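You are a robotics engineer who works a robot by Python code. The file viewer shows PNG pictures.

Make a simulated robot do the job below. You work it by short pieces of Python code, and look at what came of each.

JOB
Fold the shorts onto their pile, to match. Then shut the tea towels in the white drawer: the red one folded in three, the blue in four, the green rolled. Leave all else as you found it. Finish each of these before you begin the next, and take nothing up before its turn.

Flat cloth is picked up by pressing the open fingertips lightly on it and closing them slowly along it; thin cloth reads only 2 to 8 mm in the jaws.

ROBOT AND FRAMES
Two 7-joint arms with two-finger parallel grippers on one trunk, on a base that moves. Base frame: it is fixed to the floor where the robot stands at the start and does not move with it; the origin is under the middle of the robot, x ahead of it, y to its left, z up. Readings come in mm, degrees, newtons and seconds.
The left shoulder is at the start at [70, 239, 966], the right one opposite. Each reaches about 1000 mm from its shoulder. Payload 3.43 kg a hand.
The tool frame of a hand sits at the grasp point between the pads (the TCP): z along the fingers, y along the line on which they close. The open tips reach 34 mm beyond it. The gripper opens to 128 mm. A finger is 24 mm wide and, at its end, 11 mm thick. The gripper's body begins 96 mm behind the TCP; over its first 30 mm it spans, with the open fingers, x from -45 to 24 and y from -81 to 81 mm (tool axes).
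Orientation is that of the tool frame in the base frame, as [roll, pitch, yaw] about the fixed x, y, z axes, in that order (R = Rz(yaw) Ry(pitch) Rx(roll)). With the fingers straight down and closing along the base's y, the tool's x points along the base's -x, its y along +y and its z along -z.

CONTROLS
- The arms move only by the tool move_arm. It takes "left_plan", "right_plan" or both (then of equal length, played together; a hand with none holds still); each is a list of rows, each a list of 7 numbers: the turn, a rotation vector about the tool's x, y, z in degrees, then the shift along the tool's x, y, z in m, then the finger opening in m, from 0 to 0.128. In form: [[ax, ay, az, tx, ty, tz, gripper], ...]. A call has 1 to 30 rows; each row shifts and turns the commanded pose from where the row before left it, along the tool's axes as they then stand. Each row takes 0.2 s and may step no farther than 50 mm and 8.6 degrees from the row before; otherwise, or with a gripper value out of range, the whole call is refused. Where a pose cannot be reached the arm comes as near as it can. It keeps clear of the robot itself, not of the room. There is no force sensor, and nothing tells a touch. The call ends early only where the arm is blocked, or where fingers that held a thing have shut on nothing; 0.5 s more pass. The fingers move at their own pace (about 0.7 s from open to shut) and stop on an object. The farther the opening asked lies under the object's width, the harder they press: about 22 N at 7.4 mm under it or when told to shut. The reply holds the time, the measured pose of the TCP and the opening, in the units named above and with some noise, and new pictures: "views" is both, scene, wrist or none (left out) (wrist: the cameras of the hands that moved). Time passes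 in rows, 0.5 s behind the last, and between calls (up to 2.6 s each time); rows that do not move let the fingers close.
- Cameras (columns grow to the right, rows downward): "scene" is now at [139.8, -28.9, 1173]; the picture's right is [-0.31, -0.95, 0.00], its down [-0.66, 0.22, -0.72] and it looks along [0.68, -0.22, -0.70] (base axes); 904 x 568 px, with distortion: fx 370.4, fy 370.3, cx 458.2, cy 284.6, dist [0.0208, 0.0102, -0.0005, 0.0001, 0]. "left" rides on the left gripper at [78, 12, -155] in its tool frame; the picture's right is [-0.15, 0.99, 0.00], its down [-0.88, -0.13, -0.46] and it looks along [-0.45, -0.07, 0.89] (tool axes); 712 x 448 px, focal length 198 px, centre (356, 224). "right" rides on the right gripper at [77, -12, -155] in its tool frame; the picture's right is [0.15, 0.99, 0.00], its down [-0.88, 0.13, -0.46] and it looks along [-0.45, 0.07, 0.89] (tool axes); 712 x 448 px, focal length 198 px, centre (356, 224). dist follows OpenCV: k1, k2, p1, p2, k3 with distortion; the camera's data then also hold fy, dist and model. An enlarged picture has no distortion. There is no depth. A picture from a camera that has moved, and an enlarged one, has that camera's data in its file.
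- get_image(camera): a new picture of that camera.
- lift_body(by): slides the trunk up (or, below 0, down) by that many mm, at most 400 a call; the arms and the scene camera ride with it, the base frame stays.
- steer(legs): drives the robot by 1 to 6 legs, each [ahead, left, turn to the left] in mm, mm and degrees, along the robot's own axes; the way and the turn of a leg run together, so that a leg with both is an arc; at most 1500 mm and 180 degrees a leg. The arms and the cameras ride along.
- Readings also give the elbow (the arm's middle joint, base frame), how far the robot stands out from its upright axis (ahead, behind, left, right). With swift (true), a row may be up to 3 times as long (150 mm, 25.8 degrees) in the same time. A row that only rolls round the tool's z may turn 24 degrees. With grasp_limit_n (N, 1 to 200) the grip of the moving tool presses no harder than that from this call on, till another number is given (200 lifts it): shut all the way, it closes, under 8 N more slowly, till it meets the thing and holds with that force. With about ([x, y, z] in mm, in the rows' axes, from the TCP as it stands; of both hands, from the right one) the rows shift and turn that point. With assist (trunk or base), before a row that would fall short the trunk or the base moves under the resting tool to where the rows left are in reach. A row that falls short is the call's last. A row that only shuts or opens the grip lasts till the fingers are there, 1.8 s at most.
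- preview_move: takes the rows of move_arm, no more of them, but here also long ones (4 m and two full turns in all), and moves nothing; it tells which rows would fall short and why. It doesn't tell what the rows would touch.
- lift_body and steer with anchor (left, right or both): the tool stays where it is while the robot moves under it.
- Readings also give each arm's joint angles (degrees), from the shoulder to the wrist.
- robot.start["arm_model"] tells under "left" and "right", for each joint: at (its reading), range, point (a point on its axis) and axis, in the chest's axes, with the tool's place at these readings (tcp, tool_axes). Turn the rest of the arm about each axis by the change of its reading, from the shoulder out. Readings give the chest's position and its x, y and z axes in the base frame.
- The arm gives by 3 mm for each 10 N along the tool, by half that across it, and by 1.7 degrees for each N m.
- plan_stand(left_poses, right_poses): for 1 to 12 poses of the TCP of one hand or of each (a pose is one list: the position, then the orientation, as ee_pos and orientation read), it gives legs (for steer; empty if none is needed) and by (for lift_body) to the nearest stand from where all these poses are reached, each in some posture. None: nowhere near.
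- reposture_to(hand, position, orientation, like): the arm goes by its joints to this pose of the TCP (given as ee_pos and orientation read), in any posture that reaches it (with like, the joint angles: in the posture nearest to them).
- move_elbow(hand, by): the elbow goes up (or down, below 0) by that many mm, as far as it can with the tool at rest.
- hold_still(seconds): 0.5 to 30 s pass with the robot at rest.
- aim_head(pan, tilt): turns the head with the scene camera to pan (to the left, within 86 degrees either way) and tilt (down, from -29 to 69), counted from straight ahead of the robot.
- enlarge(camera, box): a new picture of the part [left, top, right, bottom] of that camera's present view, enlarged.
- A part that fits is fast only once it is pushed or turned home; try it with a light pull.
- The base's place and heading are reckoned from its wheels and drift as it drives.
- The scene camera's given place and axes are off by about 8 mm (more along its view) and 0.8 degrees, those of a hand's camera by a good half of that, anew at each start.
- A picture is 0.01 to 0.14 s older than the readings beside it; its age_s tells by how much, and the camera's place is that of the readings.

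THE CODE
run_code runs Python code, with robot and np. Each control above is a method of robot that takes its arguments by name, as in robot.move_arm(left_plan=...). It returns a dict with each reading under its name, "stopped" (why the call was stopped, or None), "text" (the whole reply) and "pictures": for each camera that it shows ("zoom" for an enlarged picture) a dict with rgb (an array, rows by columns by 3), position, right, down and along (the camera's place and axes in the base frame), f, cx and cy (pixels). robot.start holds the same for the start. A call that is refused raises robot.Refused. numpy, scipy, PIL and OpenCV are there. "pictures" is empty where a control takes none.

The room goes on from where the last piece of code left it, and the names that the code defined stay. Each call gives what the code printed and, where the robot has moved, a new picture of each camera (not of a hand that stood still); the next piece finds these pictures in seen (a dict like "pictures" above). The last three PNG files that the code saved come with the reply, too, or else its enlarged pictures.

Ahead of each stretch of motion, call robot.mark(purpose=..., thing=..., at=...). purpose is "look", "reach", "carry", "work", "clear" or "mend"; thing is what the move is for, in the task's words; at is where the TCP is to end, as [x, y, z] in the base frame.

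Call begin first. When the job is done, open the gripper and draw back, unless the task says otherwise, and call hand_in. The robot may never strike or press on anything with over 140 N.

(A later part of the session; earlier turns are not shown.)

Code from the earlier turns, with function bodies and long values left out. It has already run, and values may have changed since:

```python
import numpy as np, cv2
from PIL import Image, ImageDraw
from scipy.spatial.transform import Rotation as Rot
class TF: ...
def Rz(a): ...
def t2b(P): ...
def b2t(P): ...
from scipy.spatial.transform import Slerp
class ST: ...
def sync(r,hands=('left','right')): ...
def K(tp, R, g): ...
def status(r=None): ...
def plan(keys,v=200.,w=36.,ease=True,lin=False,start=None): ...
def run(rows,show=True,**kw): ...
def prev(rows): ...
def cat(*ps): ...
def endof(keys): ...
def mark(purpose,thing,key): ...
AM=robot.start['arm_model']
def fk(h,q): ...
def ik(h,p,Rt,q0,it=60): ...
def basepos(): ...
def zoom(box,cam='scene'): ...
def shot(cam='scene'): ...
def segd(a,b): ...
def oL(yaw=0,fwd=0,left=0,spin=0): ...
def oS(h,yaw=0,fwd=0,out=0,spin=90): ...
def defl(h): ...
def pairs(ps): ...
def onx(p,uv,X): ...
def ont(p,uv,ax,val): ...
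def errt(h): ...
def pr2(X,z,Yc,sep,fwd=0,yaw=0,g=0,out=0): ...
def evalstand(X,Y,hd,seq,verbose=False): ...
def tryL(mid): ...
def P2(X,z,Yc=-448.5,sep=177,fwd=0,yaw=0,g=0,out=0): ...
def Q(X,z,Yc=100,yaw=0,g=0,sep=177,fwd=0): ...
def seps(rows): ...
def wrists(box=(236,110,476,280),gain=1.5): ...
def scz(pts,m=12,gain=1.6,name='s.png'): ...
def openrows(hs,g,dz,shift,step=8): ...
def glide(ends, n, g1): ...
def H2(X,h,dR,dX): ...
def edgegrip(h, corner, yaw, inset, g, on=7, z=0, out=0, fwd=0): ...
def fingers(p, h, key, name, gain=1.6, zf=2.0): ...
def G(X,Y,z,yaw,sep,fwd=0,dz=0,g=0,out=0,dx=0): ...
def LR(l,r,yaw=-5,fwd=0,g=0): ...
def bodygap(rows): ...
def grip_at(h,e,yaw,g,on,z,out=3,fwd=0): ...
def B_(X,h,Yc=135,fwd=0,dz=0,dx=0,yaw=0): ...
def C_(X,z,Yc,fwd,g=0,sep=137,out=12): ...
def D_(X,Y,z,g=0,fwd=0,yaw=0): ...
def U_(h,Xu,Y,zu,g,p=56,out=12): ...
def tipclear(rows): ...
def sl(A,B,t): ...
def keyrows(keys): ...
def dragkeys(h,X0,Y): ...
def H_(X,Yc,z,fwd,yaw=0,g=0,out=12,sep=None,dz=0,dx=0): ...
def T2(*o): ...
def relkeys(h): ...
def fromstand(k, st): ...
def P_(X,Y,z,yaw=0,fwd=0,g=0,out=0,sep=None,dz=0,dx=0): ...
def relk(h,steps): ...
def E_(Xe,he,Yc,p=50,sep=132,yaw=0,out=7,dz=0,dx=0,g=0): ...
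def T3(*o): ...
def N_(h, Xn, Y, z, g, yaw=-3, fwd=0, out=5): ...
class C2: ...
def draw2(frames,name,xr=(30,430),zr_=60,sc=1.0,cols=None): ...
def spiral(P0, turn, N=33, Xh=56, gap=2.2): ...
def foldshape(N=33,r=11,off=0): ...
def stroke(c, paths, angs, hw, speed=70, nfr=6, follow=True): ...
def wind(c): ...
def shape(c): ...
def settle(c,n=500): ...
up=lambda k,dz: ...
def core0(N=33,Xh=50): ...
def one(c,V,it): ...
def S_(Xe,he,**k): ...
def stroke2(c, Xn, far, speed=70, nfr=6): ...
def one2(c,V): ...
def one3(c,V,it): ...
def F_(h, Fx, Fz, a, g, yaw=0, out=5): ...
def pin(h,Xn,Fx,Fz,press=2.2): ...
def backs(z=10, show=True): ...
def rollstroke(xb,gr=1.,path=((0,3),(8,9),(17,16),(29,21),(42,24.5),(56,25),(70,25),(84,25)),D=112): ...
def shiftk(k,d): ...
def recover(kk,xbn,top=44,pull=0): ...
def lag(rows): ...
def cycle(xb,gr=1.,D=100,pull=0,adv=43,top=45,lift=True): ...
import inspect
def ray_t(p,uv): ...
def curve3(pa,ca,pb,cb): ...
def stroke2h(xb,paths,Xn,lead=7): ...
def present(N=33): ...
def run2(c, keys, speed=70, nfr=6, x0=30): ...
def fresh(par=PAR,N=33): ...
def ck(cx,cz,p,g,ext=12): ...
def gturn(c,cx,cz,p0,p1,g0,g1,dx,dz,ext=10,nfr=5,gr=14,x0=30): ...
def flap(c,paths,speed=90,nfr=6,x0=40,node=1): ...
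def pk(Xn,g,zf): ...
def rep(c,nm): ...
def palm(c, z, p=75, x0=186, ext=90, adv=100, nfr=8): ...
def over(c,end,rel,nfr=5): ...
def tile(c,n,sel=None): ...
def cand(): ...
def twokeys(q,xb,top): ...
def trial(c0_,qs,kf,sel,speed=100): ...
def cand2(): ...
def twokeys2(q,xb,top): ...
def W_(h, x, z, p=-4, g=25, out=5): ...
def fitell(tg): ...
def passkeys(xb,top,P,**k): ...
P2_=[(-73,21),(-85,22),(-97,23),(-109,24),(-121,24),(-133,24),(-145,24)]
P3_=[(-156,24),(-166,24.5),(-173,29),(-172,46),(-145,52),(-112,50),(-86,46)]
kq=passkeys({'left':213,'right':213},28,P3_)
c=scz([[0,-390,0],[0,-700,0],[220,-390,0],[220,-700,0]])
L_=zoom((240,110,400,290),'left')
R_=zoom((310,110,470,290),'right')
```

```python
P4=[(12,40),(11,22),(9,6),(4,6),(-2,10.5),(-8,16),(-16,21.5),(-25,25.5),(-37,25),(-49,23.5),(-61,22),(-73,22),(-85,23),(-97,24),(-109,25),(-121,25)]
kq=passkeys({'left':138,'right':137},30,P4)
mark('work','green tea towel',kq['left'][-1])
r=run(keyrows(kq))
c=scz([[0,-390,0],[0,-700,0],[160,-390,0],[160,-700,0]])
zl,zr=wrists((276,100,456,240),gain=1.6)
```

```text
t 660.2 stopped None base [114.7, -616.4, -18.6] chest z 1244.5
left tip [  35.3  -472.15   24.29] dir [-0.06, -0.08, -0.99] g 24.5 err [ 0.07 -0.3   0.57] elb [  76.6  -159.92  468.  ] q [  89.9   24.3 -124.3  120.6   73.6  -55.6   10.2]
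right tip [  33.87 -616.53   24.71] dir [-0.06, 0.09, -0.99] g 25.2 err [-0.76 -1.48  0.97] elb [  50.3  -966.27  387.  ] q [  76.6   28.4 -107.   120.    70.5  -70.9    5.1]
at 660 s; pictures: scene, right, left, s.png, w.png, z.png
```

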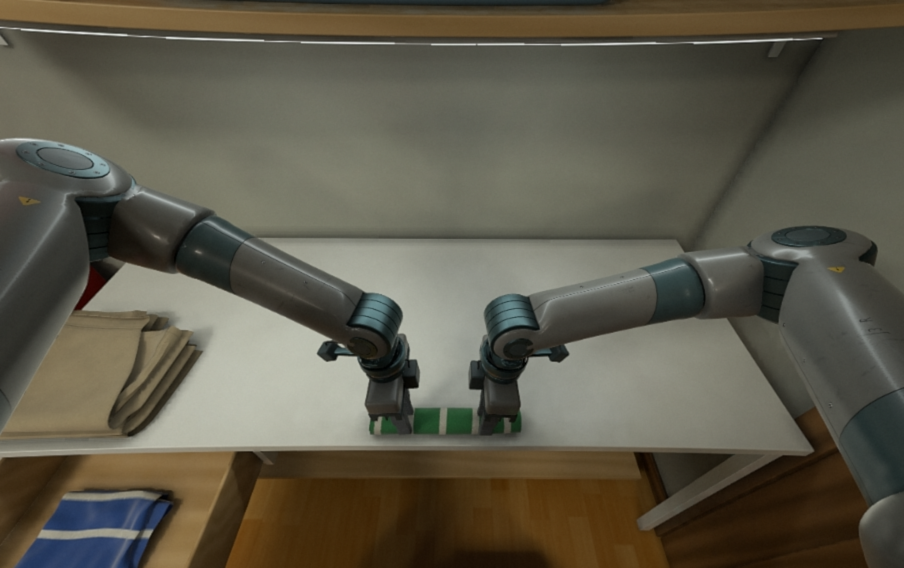

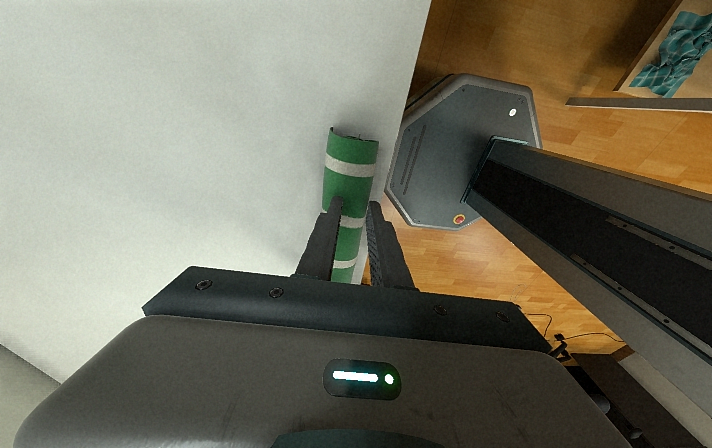

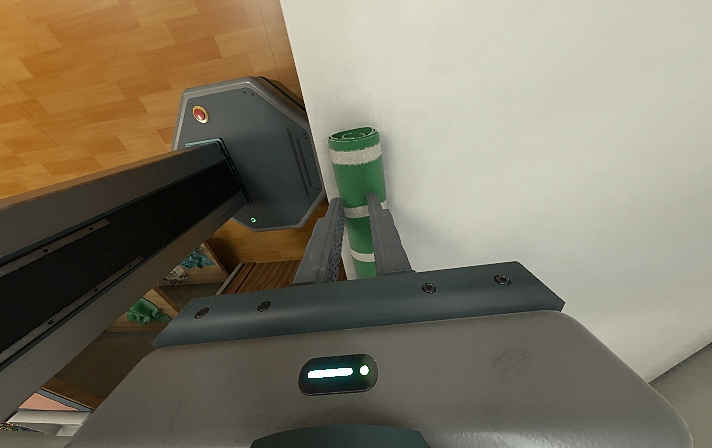

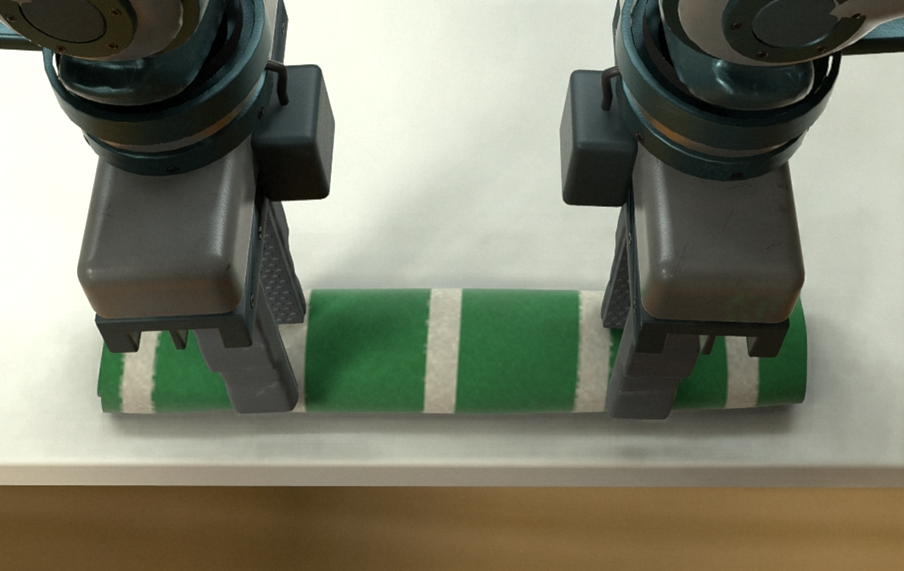

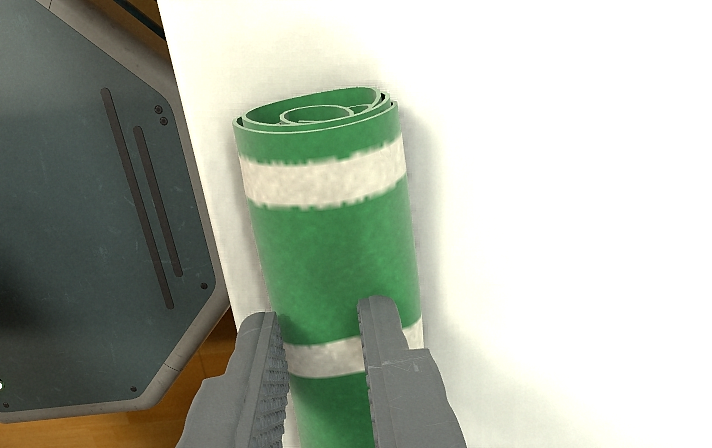

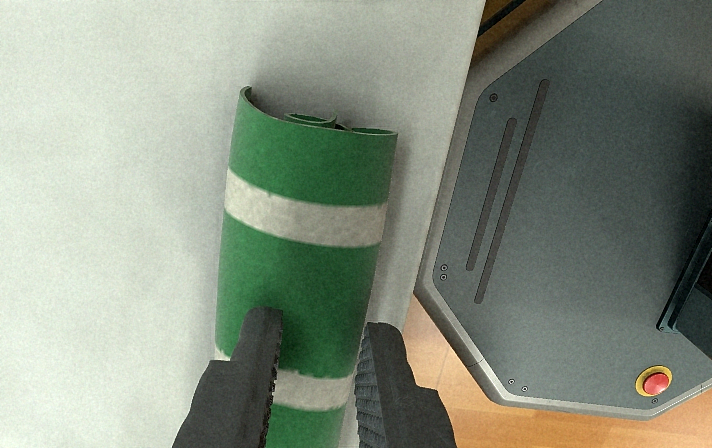

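```python
YH={'left':-473,'right':-616}
def V_(h,X,z,g,p=0,out=5): return K([X,YH[h],z],oS(h,0,p,out),g)
kq={h:[V_(h,38,33,25,-3),V_(h,42,44,50,0),V_(h,46,42,72,2)] for h in YH}
mark('reach','green tea towel',kq['left'][-1])
r=run(lag(keyrows(kq)))
c=scz([[0,-390,0],[0,-700,0],[160,-390,0],[160,-700,0]])
L_=zoom((290,110,420,290),'left'); R_=zoom((290,110,420,290),'right')
Image.fromarray(np.clip(L_['rgb']*1.2,0,255).astype(np.uint8)).save('w.png'); Image.fromarray(np.clip(R_['rgb']*2.0,0,255).astype(np.uint8)).save('z.png')
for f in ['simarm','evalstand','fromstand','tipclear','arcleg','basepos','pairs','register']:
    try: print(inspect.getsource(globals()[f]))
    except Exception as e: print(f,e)
```

```text
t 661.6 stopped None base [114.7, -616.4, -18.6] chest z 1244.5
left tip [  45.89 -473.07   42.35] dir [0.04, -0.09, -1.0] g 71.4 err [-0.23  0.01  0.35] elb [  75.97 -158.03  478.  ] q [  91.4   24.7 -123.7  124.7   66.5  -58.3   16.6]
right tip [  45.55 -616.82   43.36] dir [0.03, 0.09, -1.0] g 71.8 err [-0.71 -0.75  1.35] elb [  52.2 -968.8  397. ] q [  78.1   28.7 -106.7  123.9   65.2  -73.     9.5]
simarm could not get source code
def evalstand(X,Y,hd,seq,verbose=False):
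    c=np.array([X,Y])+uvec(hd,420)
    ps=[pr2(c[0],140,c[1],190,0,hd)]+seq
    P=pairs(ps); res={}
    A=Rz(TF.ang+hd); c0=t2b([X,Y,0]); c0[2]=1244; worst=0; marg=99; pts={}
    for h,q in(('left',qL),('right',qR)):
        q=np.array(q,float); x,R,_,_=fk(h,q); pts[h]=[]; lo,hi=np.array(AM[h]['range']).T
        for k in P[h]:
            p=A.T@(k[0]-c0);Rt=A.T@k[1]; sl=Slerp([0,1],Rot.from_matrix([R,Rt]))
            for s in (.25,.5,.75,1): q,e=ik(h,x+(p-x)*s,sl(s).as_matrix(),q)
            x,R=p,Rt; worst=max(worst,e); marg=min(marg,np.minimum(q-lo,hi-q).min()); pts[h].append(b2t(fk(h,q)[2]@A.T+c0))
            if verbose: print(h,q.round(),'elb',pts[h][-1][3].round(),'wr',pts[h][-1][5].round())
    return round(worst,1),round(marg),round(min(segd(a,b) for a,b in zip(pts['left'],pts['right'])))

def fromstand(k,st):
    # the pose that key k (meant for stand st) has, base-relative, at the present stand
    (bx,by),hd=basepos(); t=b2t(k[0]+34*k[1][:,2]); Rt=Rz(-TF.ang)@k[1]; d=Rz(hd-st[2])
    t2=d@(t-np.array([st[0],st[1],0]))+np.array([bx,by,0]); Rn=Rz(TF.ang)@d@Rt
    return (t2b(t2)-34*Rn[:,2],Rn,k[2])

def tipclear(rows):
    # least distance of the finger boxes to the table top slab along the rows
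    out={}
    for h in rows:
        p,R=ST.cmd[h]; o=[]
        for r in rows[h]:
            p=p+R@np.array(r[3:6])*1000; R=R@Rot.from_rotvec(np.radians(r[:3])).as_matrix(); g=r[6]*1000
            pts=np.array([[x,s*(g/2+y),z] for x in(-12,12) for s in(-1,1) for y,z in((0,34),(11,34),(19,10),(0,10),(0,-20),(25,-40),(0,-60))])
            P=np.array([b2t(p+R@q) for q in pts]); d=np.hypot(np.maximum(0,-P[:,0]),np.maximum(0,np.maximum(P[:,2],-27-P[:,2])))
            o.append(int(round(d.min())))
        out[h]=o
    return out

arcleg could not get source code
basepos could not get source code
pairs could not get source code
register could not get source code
at 662 s; pictures: scene, right, left, s.png, w.png, z.png
```

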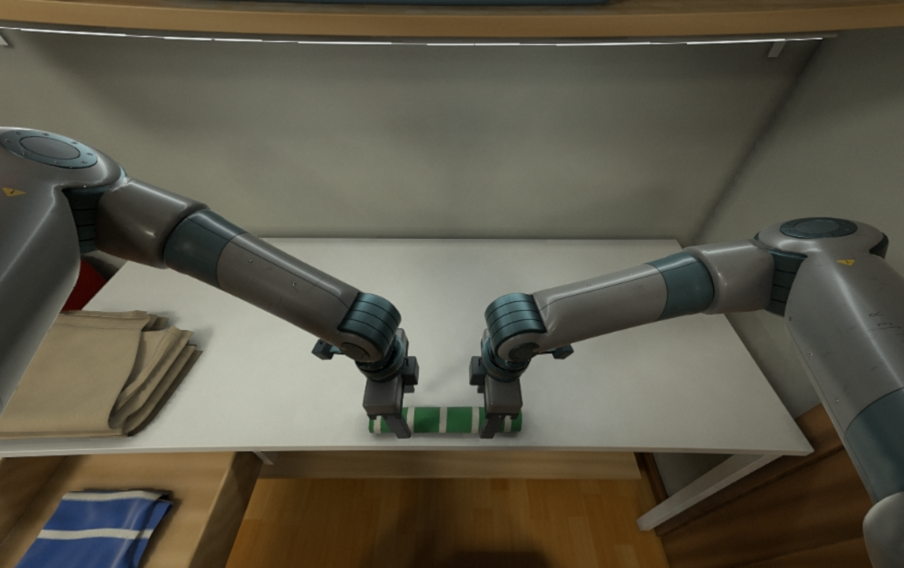

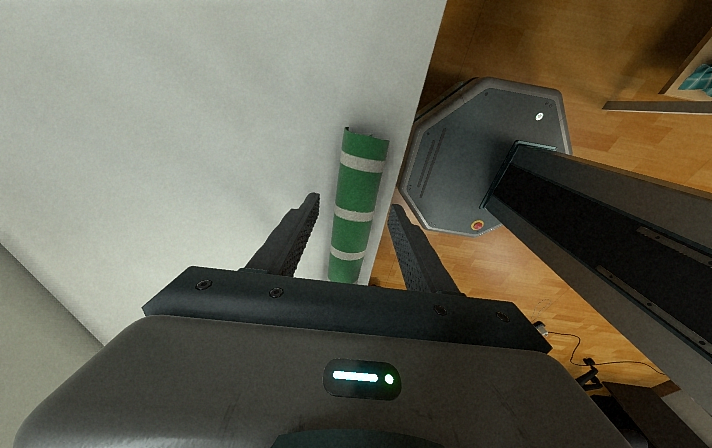

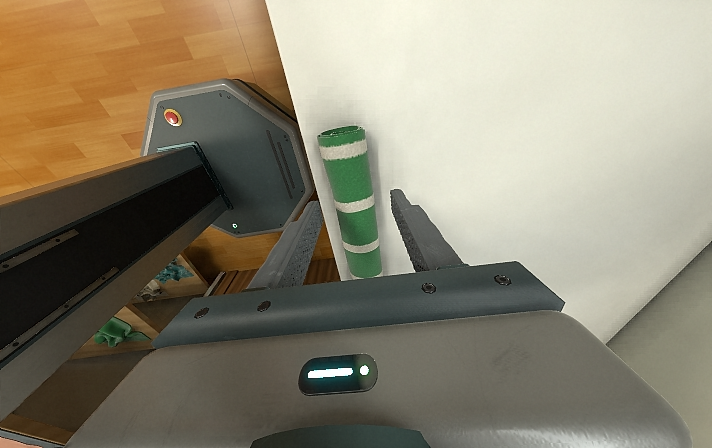

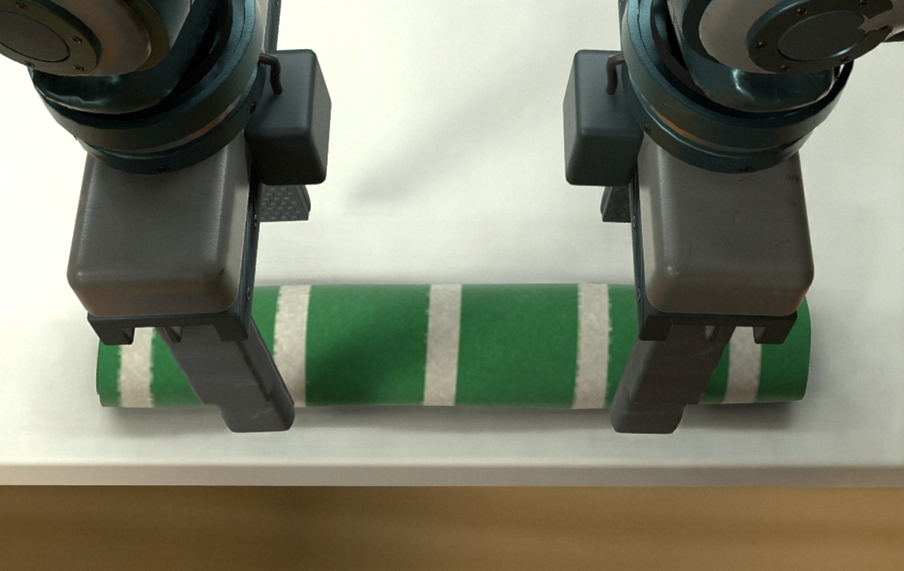

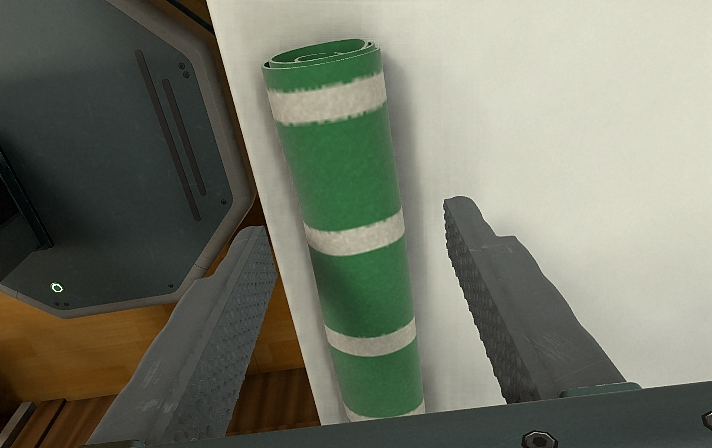

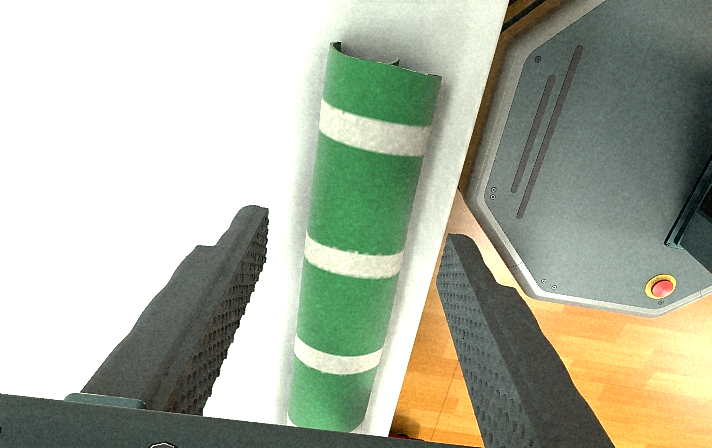

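```python
print(fitell([(c,(295,286)),(c,(292,405)),(L_,(307,234)),(L_,(403,221))]),fitell([(c,(620,283)),(c,(600,408)),(R_,(407,235)),(R_,(307,220))]))
print([ont(c,uv,2,18).round() for uv in [(97,380),(811,340)]])
qL=[91.4,24.7,-123.7,124.7,66.5,-58.3,16.6]; qR=[78.1,28.7,-106.7,123.9,65.2,-73.,9.5]
def track(h,q,keys,st,verbose=False):
    A=Rz(TF.ang+st[2]); c0=t2b([st[0],st[1],0]); c0[2]=1244; q=np.array(q,float); x,R,_,_=fk(h,q); lo,hi=np.array(AM[h]['range']).T; worst=0; marg=99; pts=[]
    for k in keys:
        p=A.T@(k[0]-c0); Rt=A.T@k[1]; sl_=Slerp([0,1],Rot.from_matrix([R,Rt]))
        for s in (.25,.5,.75,1): q,e=ik(h,x+(p-x)*s,sl_(s).as_matrix(),q)
        x,R=p,Rt; worst=max(worst,e); marg=min(marg,np.minimum(q-lo,hi-q).min()); pts.append(b2t(fk(h,q)[2]@A.T+c0))
        if verbose: print(h,q.round(),'elb',pts[-1][3].round(),'wr',pts[-1][5].round(),round(e,1))
    return worst,marg,pts,q
Rh=oL(0,45,10,-90)
def placeseq(yaw=90,p=-10): return pairs([G(-190,-95,60,yaw,143,10,g=22,out=5),G(-190,-92,-60,yaw,143,3,g=22,out=5),G(-190,-88,-142,yaw,143,p,g=22,out=5)])
for st in [(-395,-549,45),(-395,-549,60),(-395,-549,75),(-420,-480,50),(-420,-480,65),(-400,-500,75),(-370,-520,80),(-450,-450,55),(-478,-380,42)]:
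    P=placeseq(); o={h:track(h,q,P[h],st) for h,q in(('left',qL),('right',qR))}
    push=[K([-450,60,0],Rh,0),K([-430,61,-95],Rh,0),K([-240,61,-95],Rh,0),K([-40,61,-95],Rh,0)]
    u=track('left',o['left'][3],push,st)
    print(st,[(round(o[h][0],1),round(o[h][1])) for h in o],'arms',round(min(segd(a,b) for a,b in zip(o['left'][2],o['right'][2]))),'push',round(u[0],1),round(u[1]),'Relb',o['right'][2][-1][3].round())
```

```text
{'front': 21, 'back': 68, 'top': 24, 'res': array([ 0.6,  0.6, -0.6, -0.5])} {'front': 19, 'back': 68, 'top': 29, 'res': array([ 0.7,  0.8, -0.7, -0.6])}
[array([  28., -404.,   18.]), array([  43., -688.,   18.])]
(-395, -549, 45) [(np.float64(0.1), 5), (np.float64(0.1), 10)] arms 180 push 0.2 2 Relb [ -17. -326.  288.]
(-395, -549, 60) [(np.float64(0.0), 16), (np.float64(0.0), 30)] arms 180 push 0.1 21 Relb [  56. -285.  302.]
(-395, -549, 75) [(np.float64(0.0), 25), (np.float64(0.0), 23)] arms 180 push 0.2 15 Relb [  98. -235.  322.]
(-420, -480, 50) [(np.float64(0.0), 6), (np.float64(0.0), 27)] arms 180 push 0.1 6 Relb [  55. -285.  303.]
(-420, -480, 65) [(np.float64(0.0), 16), (np.float64(0.0), 19)] arms 180 push 0.0 8 Relb [  99. -236.  320.]
(-400, -500, 75) [(np.float64(0.0), 22), (np.float64(0.0), 15)] arms 180 push 0.2 14 Relb [ 119. -205.  328.]
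(-370, -520, 80) [(np.float64(0.0), 23), (np.float64(0.0), 14)] arms 180 push 0.1 14 Relb [ 131. -189.  327.]
(-450, -450, 55) [(np.float64(0.0), 12), (np.float64(0.0), 23)] arms 180 push 0.0 3 Relb [  72. -264.  316.]
(-478, -380, 42) [(np.float64(0.2), 6), (np.float64(0.0), 23)] arms 180 push 0.0 2 Relb [  48. -280.  315.]
at 662 s; pictures: none, as the robot has not moved
```

```python
kq={h:[V_(h,44,22,68,1),V_(h,44,8,66),V_(h,44,3,64),V_(h,44,3,54),V_(h,44,3,44),V_(h,44,3,35),V_(h,44,3,28),V_(h,44,3,21)] for h in YH}
mark('reach','green tea towel',kq['left'][-1])
r=run(lag(keyrows(kq)),show=False)
kq={h:[V_(h,45,10,21),V_(h,47,24,21),V_(h,50,42,21),V_(h,52,55,21)] for h in YH}
mark('carry','green tea towel',kq['left'][-1])
r=run(keyrows(kq))
c=scz([[0,-390,0],[0,-700,0],[120,-390,60],[120,-700,60]])
zl,zr=wrists((286,100,446,240),gain=1.6)
```

```text
t 665.7 stopped None base [114.7, -616.4, -18.6] chest z 1243.9
left tip [  51.49 -472.63   54.73] dir [-0.0, -0.09, -1.0] g 19.6 err [-0.25  0.47 -0.27] elb [  75.03 -155.18  492.  ] q [  93.3   25.  -123.2  123.1   72.8  -57.2   11.9]
right tip [  51.77 -617.71   55.54] dir [-0.0, 0.09, -1.0] g 19.2 err [-0.73 -1.69  0.53] elb [  54.72 -970.07  409.  ] q [  79.9   28.9 -105.8  122.4   70.2  -72.5    6.6]
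at 666 s; pictures: scene, right, left, s.png, w.png, z.png
```

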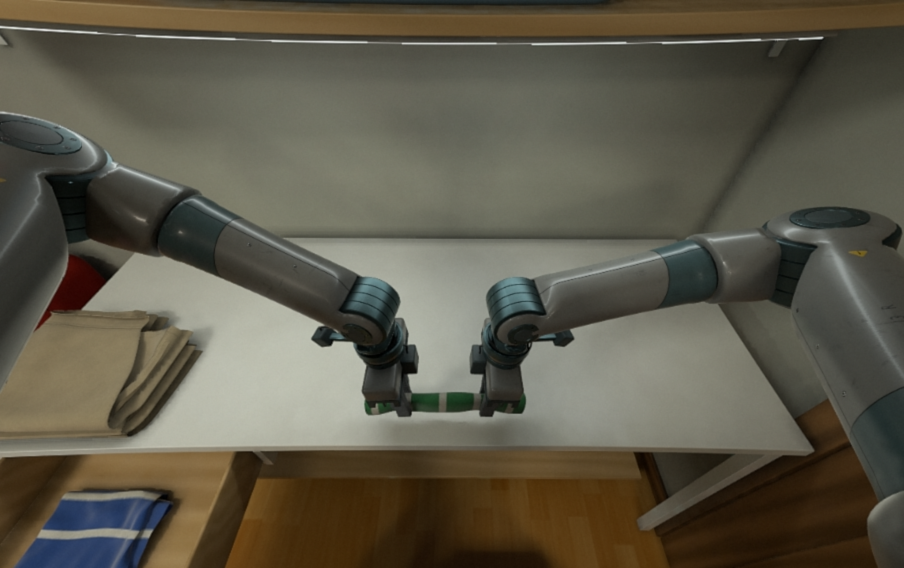

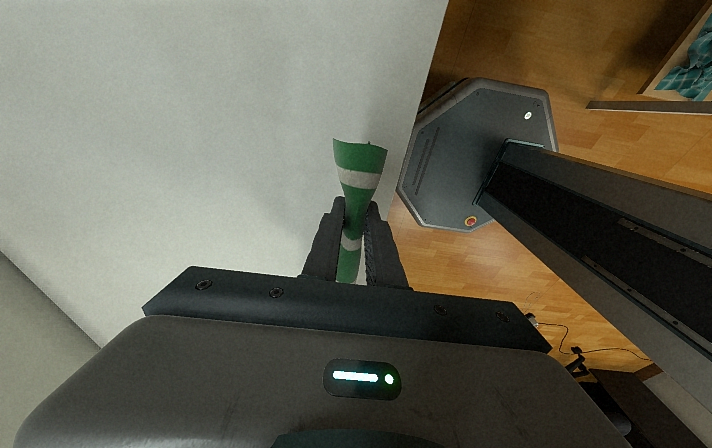

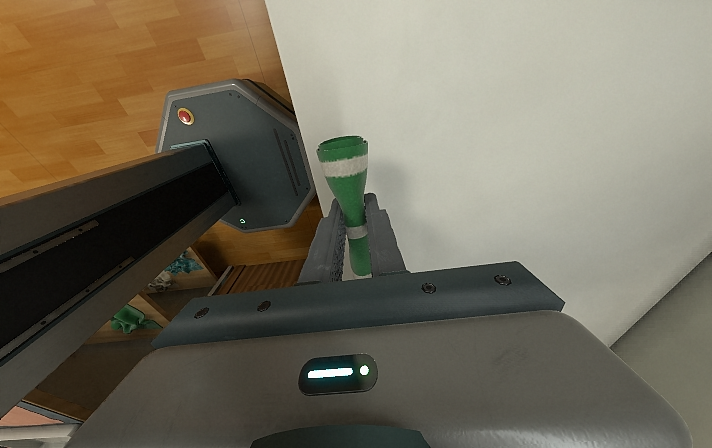

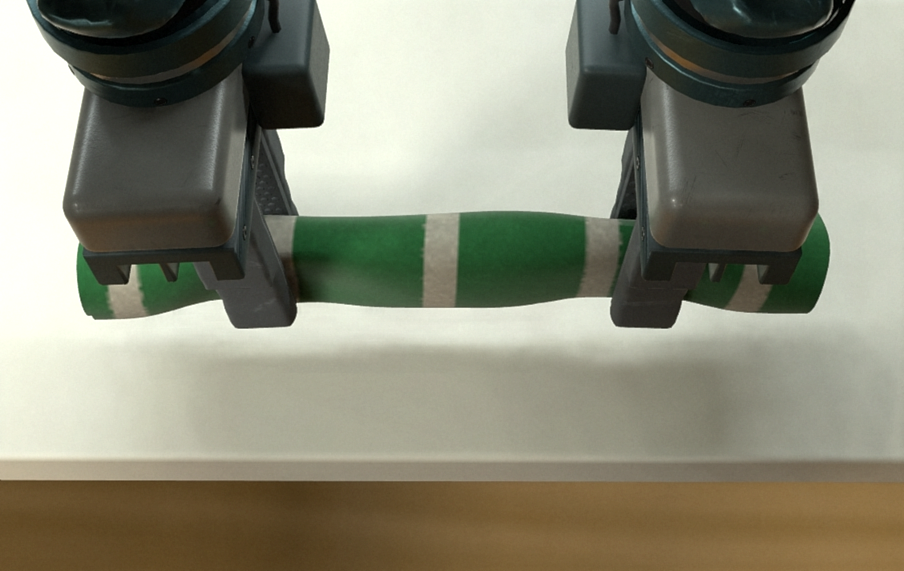

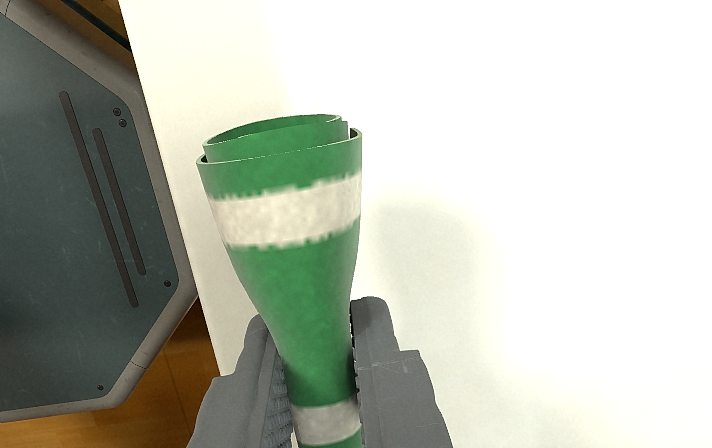

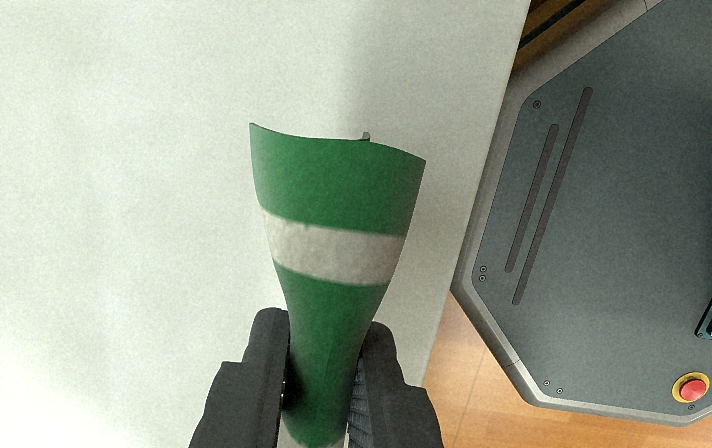

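```python
mark('carry','green tea towel',K([-242,-129,55],oS('left',70,0,5),21))
r=robot.steer(legs=[[0.,0.,70.]]); sync(r); status(r); bp=basepos(); print(bp)
zl,zr=wrists((236,60,476,300),gain=1.5)
```

```text
t 671.1 stopped None base [107.4, -616.1, 51.2] chest z 1243.9
left tip [-312.36 -102.81   55.13] dir [0.08, -0.03, -1.0] g 19.2 err [0. 0. 0.] elb [-601.78   30.03  492.  ] q [  93.4   25.  -123.1  123.1   72.8  -57.2   11.9]
right tip [-176.77 -152.97   55.84] dir [-0.09, 0.03, -1.0] g 19.6 err [0. 0. 0.] elb [ 153.94 -272.28  409.  ] q [  79.9   28.9 -105.8  122.4   70.4  -72.5    6.6]
(array([-402.24, -550.79]), np.float64(69.56348926027064))
at 671 s; pictures: scene, right, left, w.png, z.png
```

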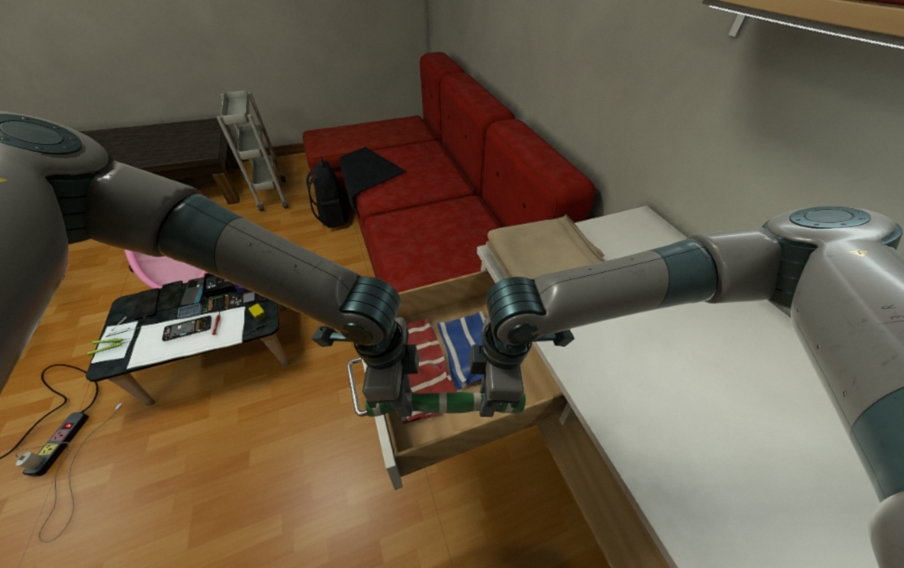

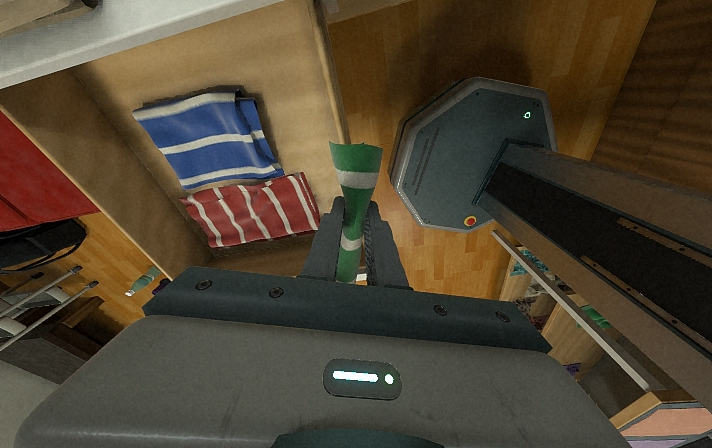

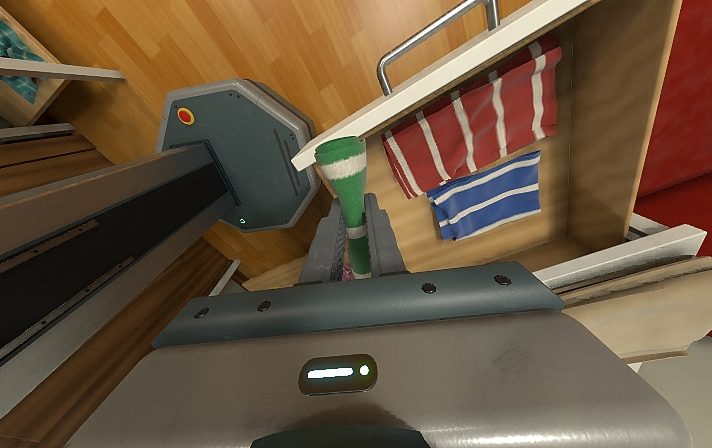

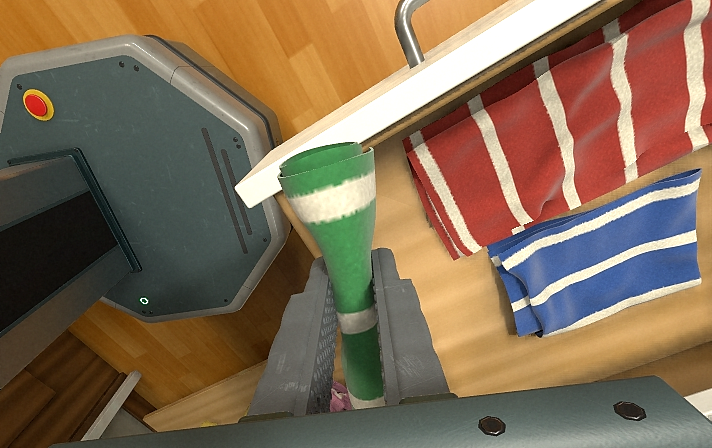

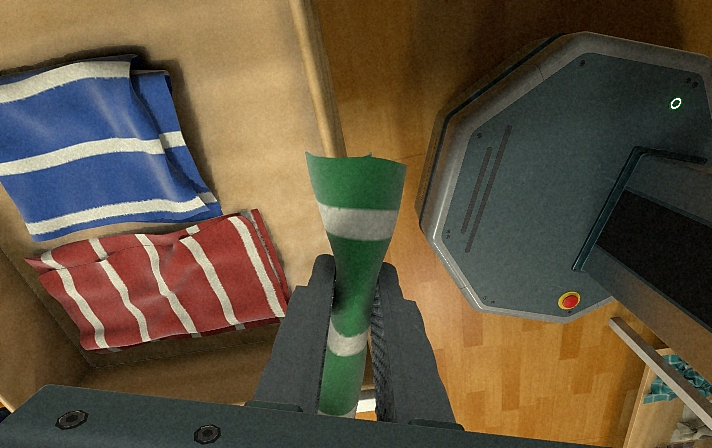

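```python
print('panel corner',[ont(zl,uv,2,-30).round() for uv in [(236,187),(247,209),(430,110),(590,3)]])
print('side wall top (in,out)',[ont(zr,uv,2,-42).round() for uv in [(291,5),(307,5),(322,150),(341,150)]])
print('red near edge L',[ont(zl,uv,2,-142).round() for uv in [(403,141),(420,200),(453,260)]],' R',[ont(zr,uv,2,-142).round() for uv in [(258,209),(289,290),(285,320)]])
print('blue near edge L',[ont(zl,uv,2,-140).round() for uv in [(489,247),(519,336)]],' R',[ont(zr,uv,2,-140).round() for uv in [(168,72),(222,215)]])
print('stereo red corner',T3((zl,(453,260)),(zr,(258,209))),'blue',T3((zl,(519,336)),(zr,(168,72))))
pR=shot('right'); print('table edge',[ont(pR,uv,2,0).round() for uv in [(10,72),(130,35),(245,2)]])
ps=zoom((340,280,600,500),'scene'); Image.fromarray(np.clip(ps['rgb']*1.6,0,255).astype(np.uint8)).save('s.png')
Image.fromarray(np.clip(pR['rgb']*1.6,0,255).astype(np.uint8)).save('z.png')
```

```text
panel corner [array([-374., -165.,  -30.]), array([-357., -168.,  -30.]), array([-351.,  -26.,  -30.]), array([-357.,   74.,  -30.])]
side wall top (in,out) [array([ -45., -143.,  -42.]), array([ -47., -152.,  -42.]), array([-126., -141.,  -42.]), array([-129., -154.,  -42.])]
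red near edge L [array([-322.,  -45., -142.]), array([-263.,  -53., -142.]), array([-183.,  -48., -142.])]  R [array([-182.,  -48., -142.]), array([-281.,  -51., -142.]), array([-322.,  -34., -142.])]
blue near edge L [array([-179.,   -8., -140.]), array([ -43.,  -14., -140.])]  R [array([ -52.,  -13., -140.]), array([-180.,  -10., -140.])]
stereo red corner [-182.  -48. -143.] blue [ -52.  -16. -131.]
table edge [array([  4., 150.,  -0.]), array([ 2., 14., -0.]), array([ -0., -97.,   0.])]
at 671 s; pictures: s.png, z.png
```

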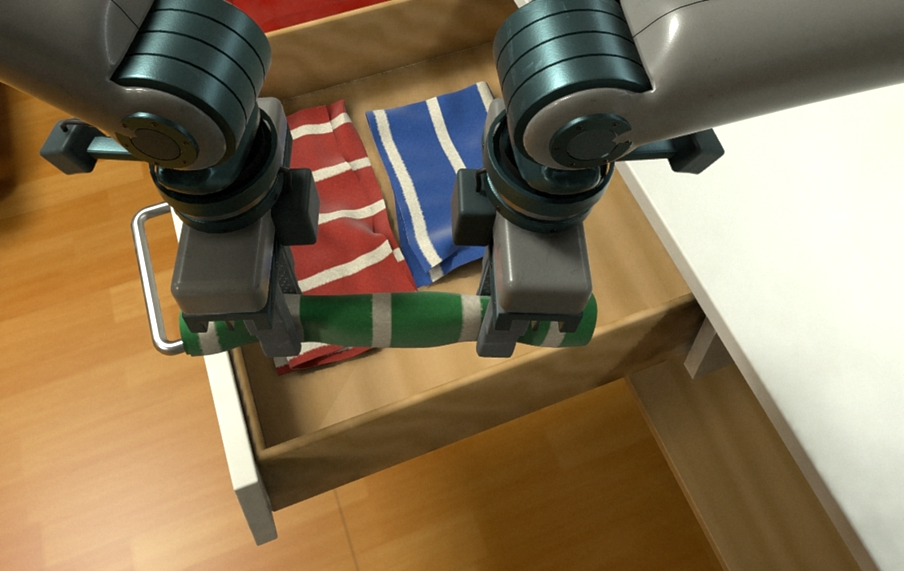

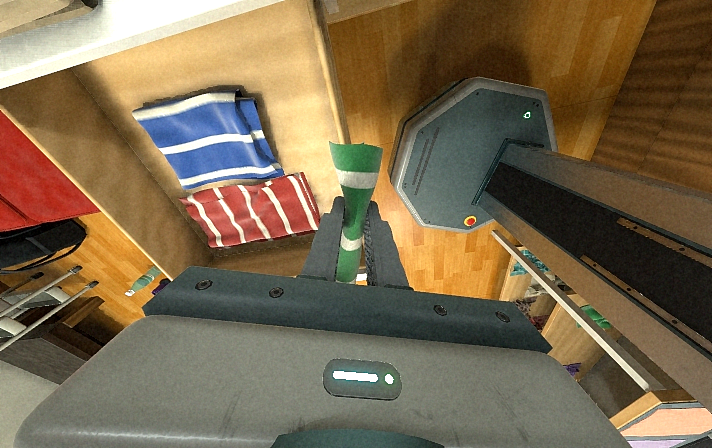

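```python
print(np.linalg.norm(b2t(ST.cmd['left'][0]+34*ST.cmd['left'][1][:,2])-b2t(ST.cmd['right'][0]+34*ST.cmd['right'][1][:,2])))
SP=144
ks=pairs([G(-205,-110,42,82,SP,0,g=21,out=5),G(-187,-103,-10,90,SP,-1,g=21,out=5),G(-187,-103,-100,90,SP,-6,g=21,out=5)])
ks2=pairs([G(-187,-102,-130,90,SP,-9,g=21,out=5),G(-187,-95,-139.5,90,SP,-12,g=21,out=5)])
rows=cat(plan(ks,v=120),plan(ks2,v=50,start=endof(ks))); print(len(rows['left']),seps(rows),bodygap(rows),set(round(x[6],4) for x in rows['left'])); pv=prev(rows)
for h,q in(('left',[93.4,25.,-123.1,123.1,72.8,-57.2,11.9]),('right',[79.9,28.9,-105.8,122.4,70.4,-72.5,6.6])): track(h,q,ks[h]+ks2[h],(*bp[0],bp[1]),True)
k=ks2['right'][-1]; print('cam',b2t(k[0]+k[1]@[77,-12,-155]).round())
```

```text
144.57159922146184
16 (np.float64(143.8), np.float64(144.1)) 43.0 {0.021}
16 rows: every row is in reach
left [  90.   20. -120.  116.   74.  -58.   23.] elb [-572.   23.  471.] wr [-300.  -97.  311.] 0.2
left [  84.   17. -121.  110.   70.  -57.   30.] elb [-553.   17.  426.] wr [-283.  -99.  259.] 0.2
left [  75.   16. -123.   97.   73.  -50.   20.] elb [-548.    3.  363.] wr [-283.  -75.  168.] 0.0
left [  72.   15. -123.   91.   78.  -47.   13.] elb [-546.   -5.  340.] wr [-283.  -60.  136.] 0.1
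left [  70.   15. -122.   86.   84.  -47.    5.] elb [-548.   -8.  331.] wr [-283.  -39.  124.] 0.1
right [  81.   32. -108.  113.   76.  -68.  -19.] elb [ 162. -291.  420.] wr [-110. -123.  311.] 0.0
right [  78.   30. -110.  104.   76.  -64.  -33.] elb [ 154. -288.  395.] wr [-91. -99. 259.] 0.3
right [  70.   25. -112.   89.   79.  -61.  -42.] elb [ 119. -276.  340.] wr [-91. -75. 168.] 0.0
right [  67.   22. -112.   82.   82.  -61.  -47.] elb [ 100. -269.  320.] wr [-92. -60. 136.] 0.1
right [  66.   19. -111.   75.   86.  -63.  -52.] elb [  82. -260.  311.] wr [-91. -39. 124.] 0.2
cam [-22. -46.  36.]
at 671 s; pictures: scene
```

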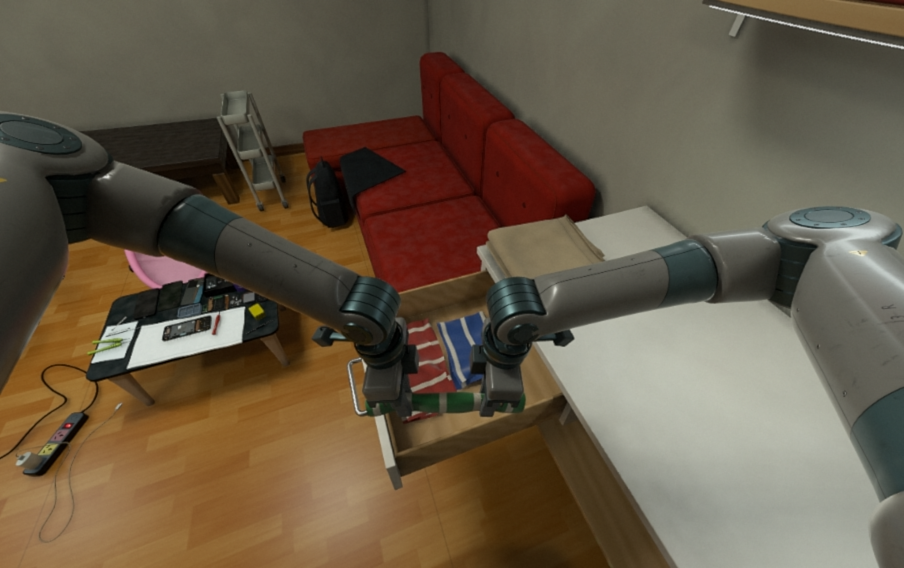

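```python
mark('carry','green tea towel',ks2['left'][-1])
r=run(rows); print(errt('left').round(1),errt('right').round(1))
zl,zr=wrists((266,90,466,250),gain=1.7)
```

```text
t 674.8 stopped None base [107.5, -616.2, 51.2] chest z 1243.9
left tip [-258.41  -94.93 -138.82] dir [0.09, -0.21, -0.97] g 19.2 err [ 0.55 -0.07  0.67] elb [-548.38   -0.71  333.  ] q [  70.9   16.6 -121.9   88.9   81.9  -46.8    6.9]
right tip [-115.14  -94.93 -138.56] dir [-0.08, -0.2, -0.98] g 19.6 err [-0.24  0.07  0.97] elb [  92.61 -258.92  310.  ] q [  66.4   19.8 -110.4   78.1   84.3  -64.   -48.6]
[0.5 0.1 0.7] [-0.2 -0.   1. ]
at 676 s; pictures: scene, right, left, w.png, z.png
```

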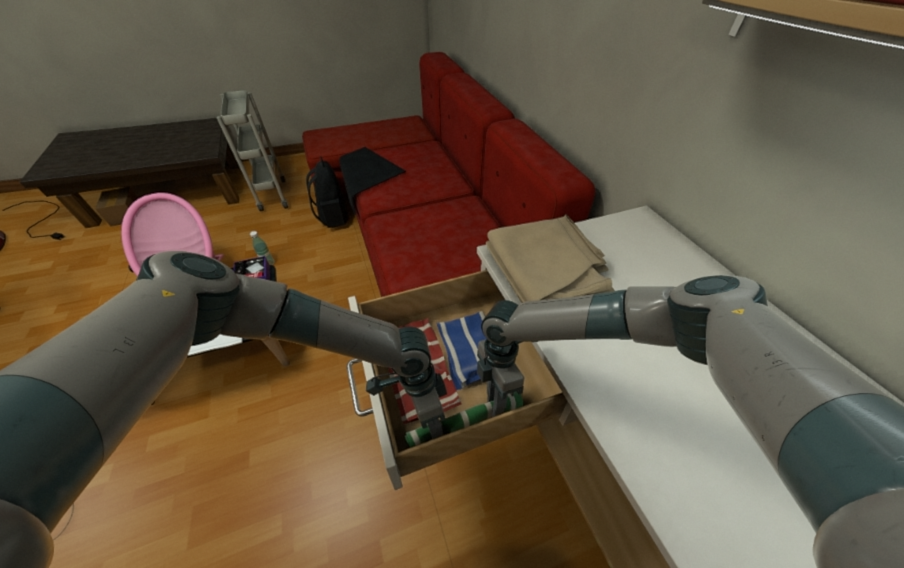

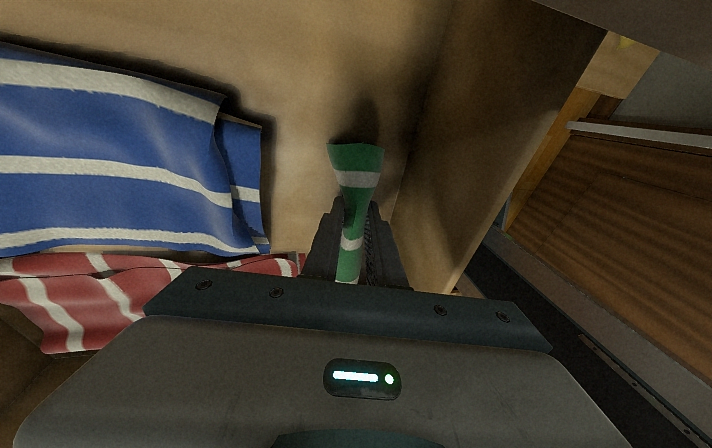

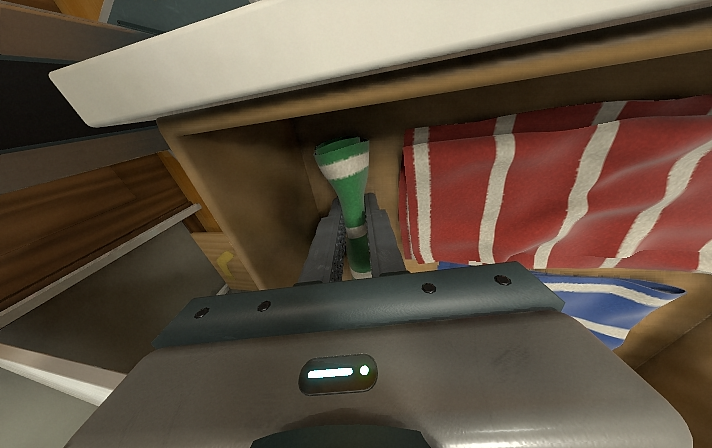

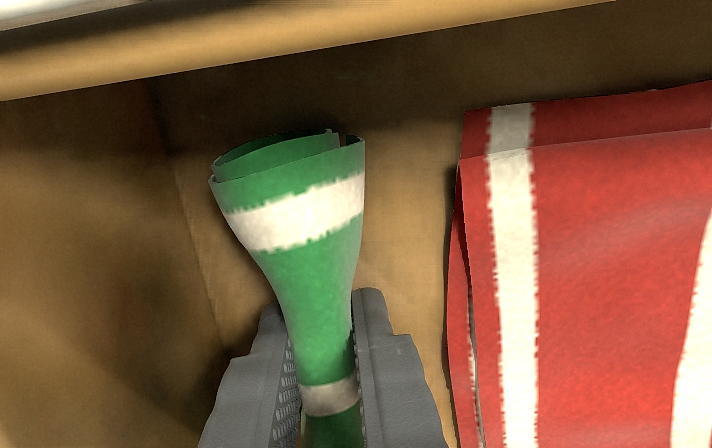

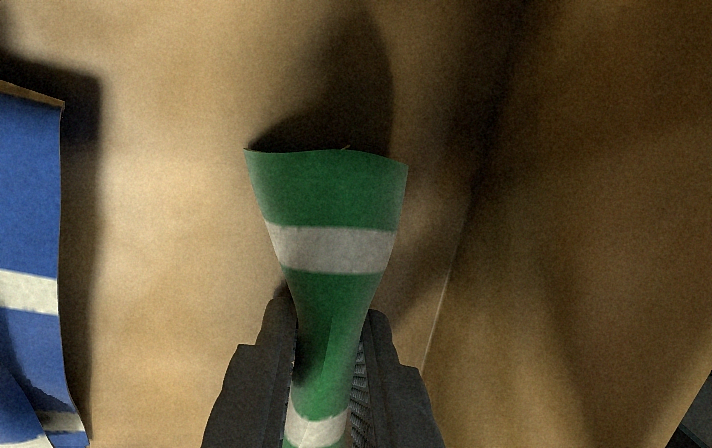

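```python
ks=pairs([G(-187,-90,-139,90,SP,-14,g=21,out=5),G(-187,-86,-138.5,90,SP,-16,g=21,out=5)])
rows=keyrows(ks)
ko=pairs([G(-187,-87,-137,90,SP,-16,g=31,out=5),G(-187,-89,-135.5,90,SP,-16,g=41,out=5),G(-187,-91,-134,90,SP,-16,g=50,out=5),G(-187,-92,-132,90,SP,-16,g=58,out=5),G(-187,-89,-120,90,SP,-15,g=60,out=5),G(-187,-86,-100,90,SP,-12,g=60,out=5),G(-187,-86,-75,90,SP,-8,g=60,out=5)])
kk={h:ks[h]+ko[h] for h in ks}
mark('clear','green tea towel',kk['left'][-1])
r=run(lag(keyrows(kk)))
zl,zr=wrists((276,100,456,260),gain=1.8)
ps=zoom((380,370,560,470),'scene'); Image.fromarray(np.clip(ps['rgb']*1.8,0,255).astype(np.uint8)).save('s.png')
```

```text
t 679.5 stopped None base [107.4, -616.2, 51.2] chest z 1243.4
left tip [-258.73  -85.72  -74.85] dir [0.09, -0.14, -0.99] g 58.4 err [0.35 0.1  0.16] elb [-554.68   15.11  384.  ] q [  78.3   18.2 -122.2   99.    77.5  -50.3   16.5]
right tip [-114.67  -85.68  -74.85] dir [-0.09, -0.14, -0.99] g 60.9 err [0.36 0.14 0.16] elb [ 122.01 -261.81  352.  ] q [  72.2   23.8 -109.6   89.1   82.2  -65.1  -42.1]
at 680 s; pictures: scene, right, left, w.png, z.png, s.png
```

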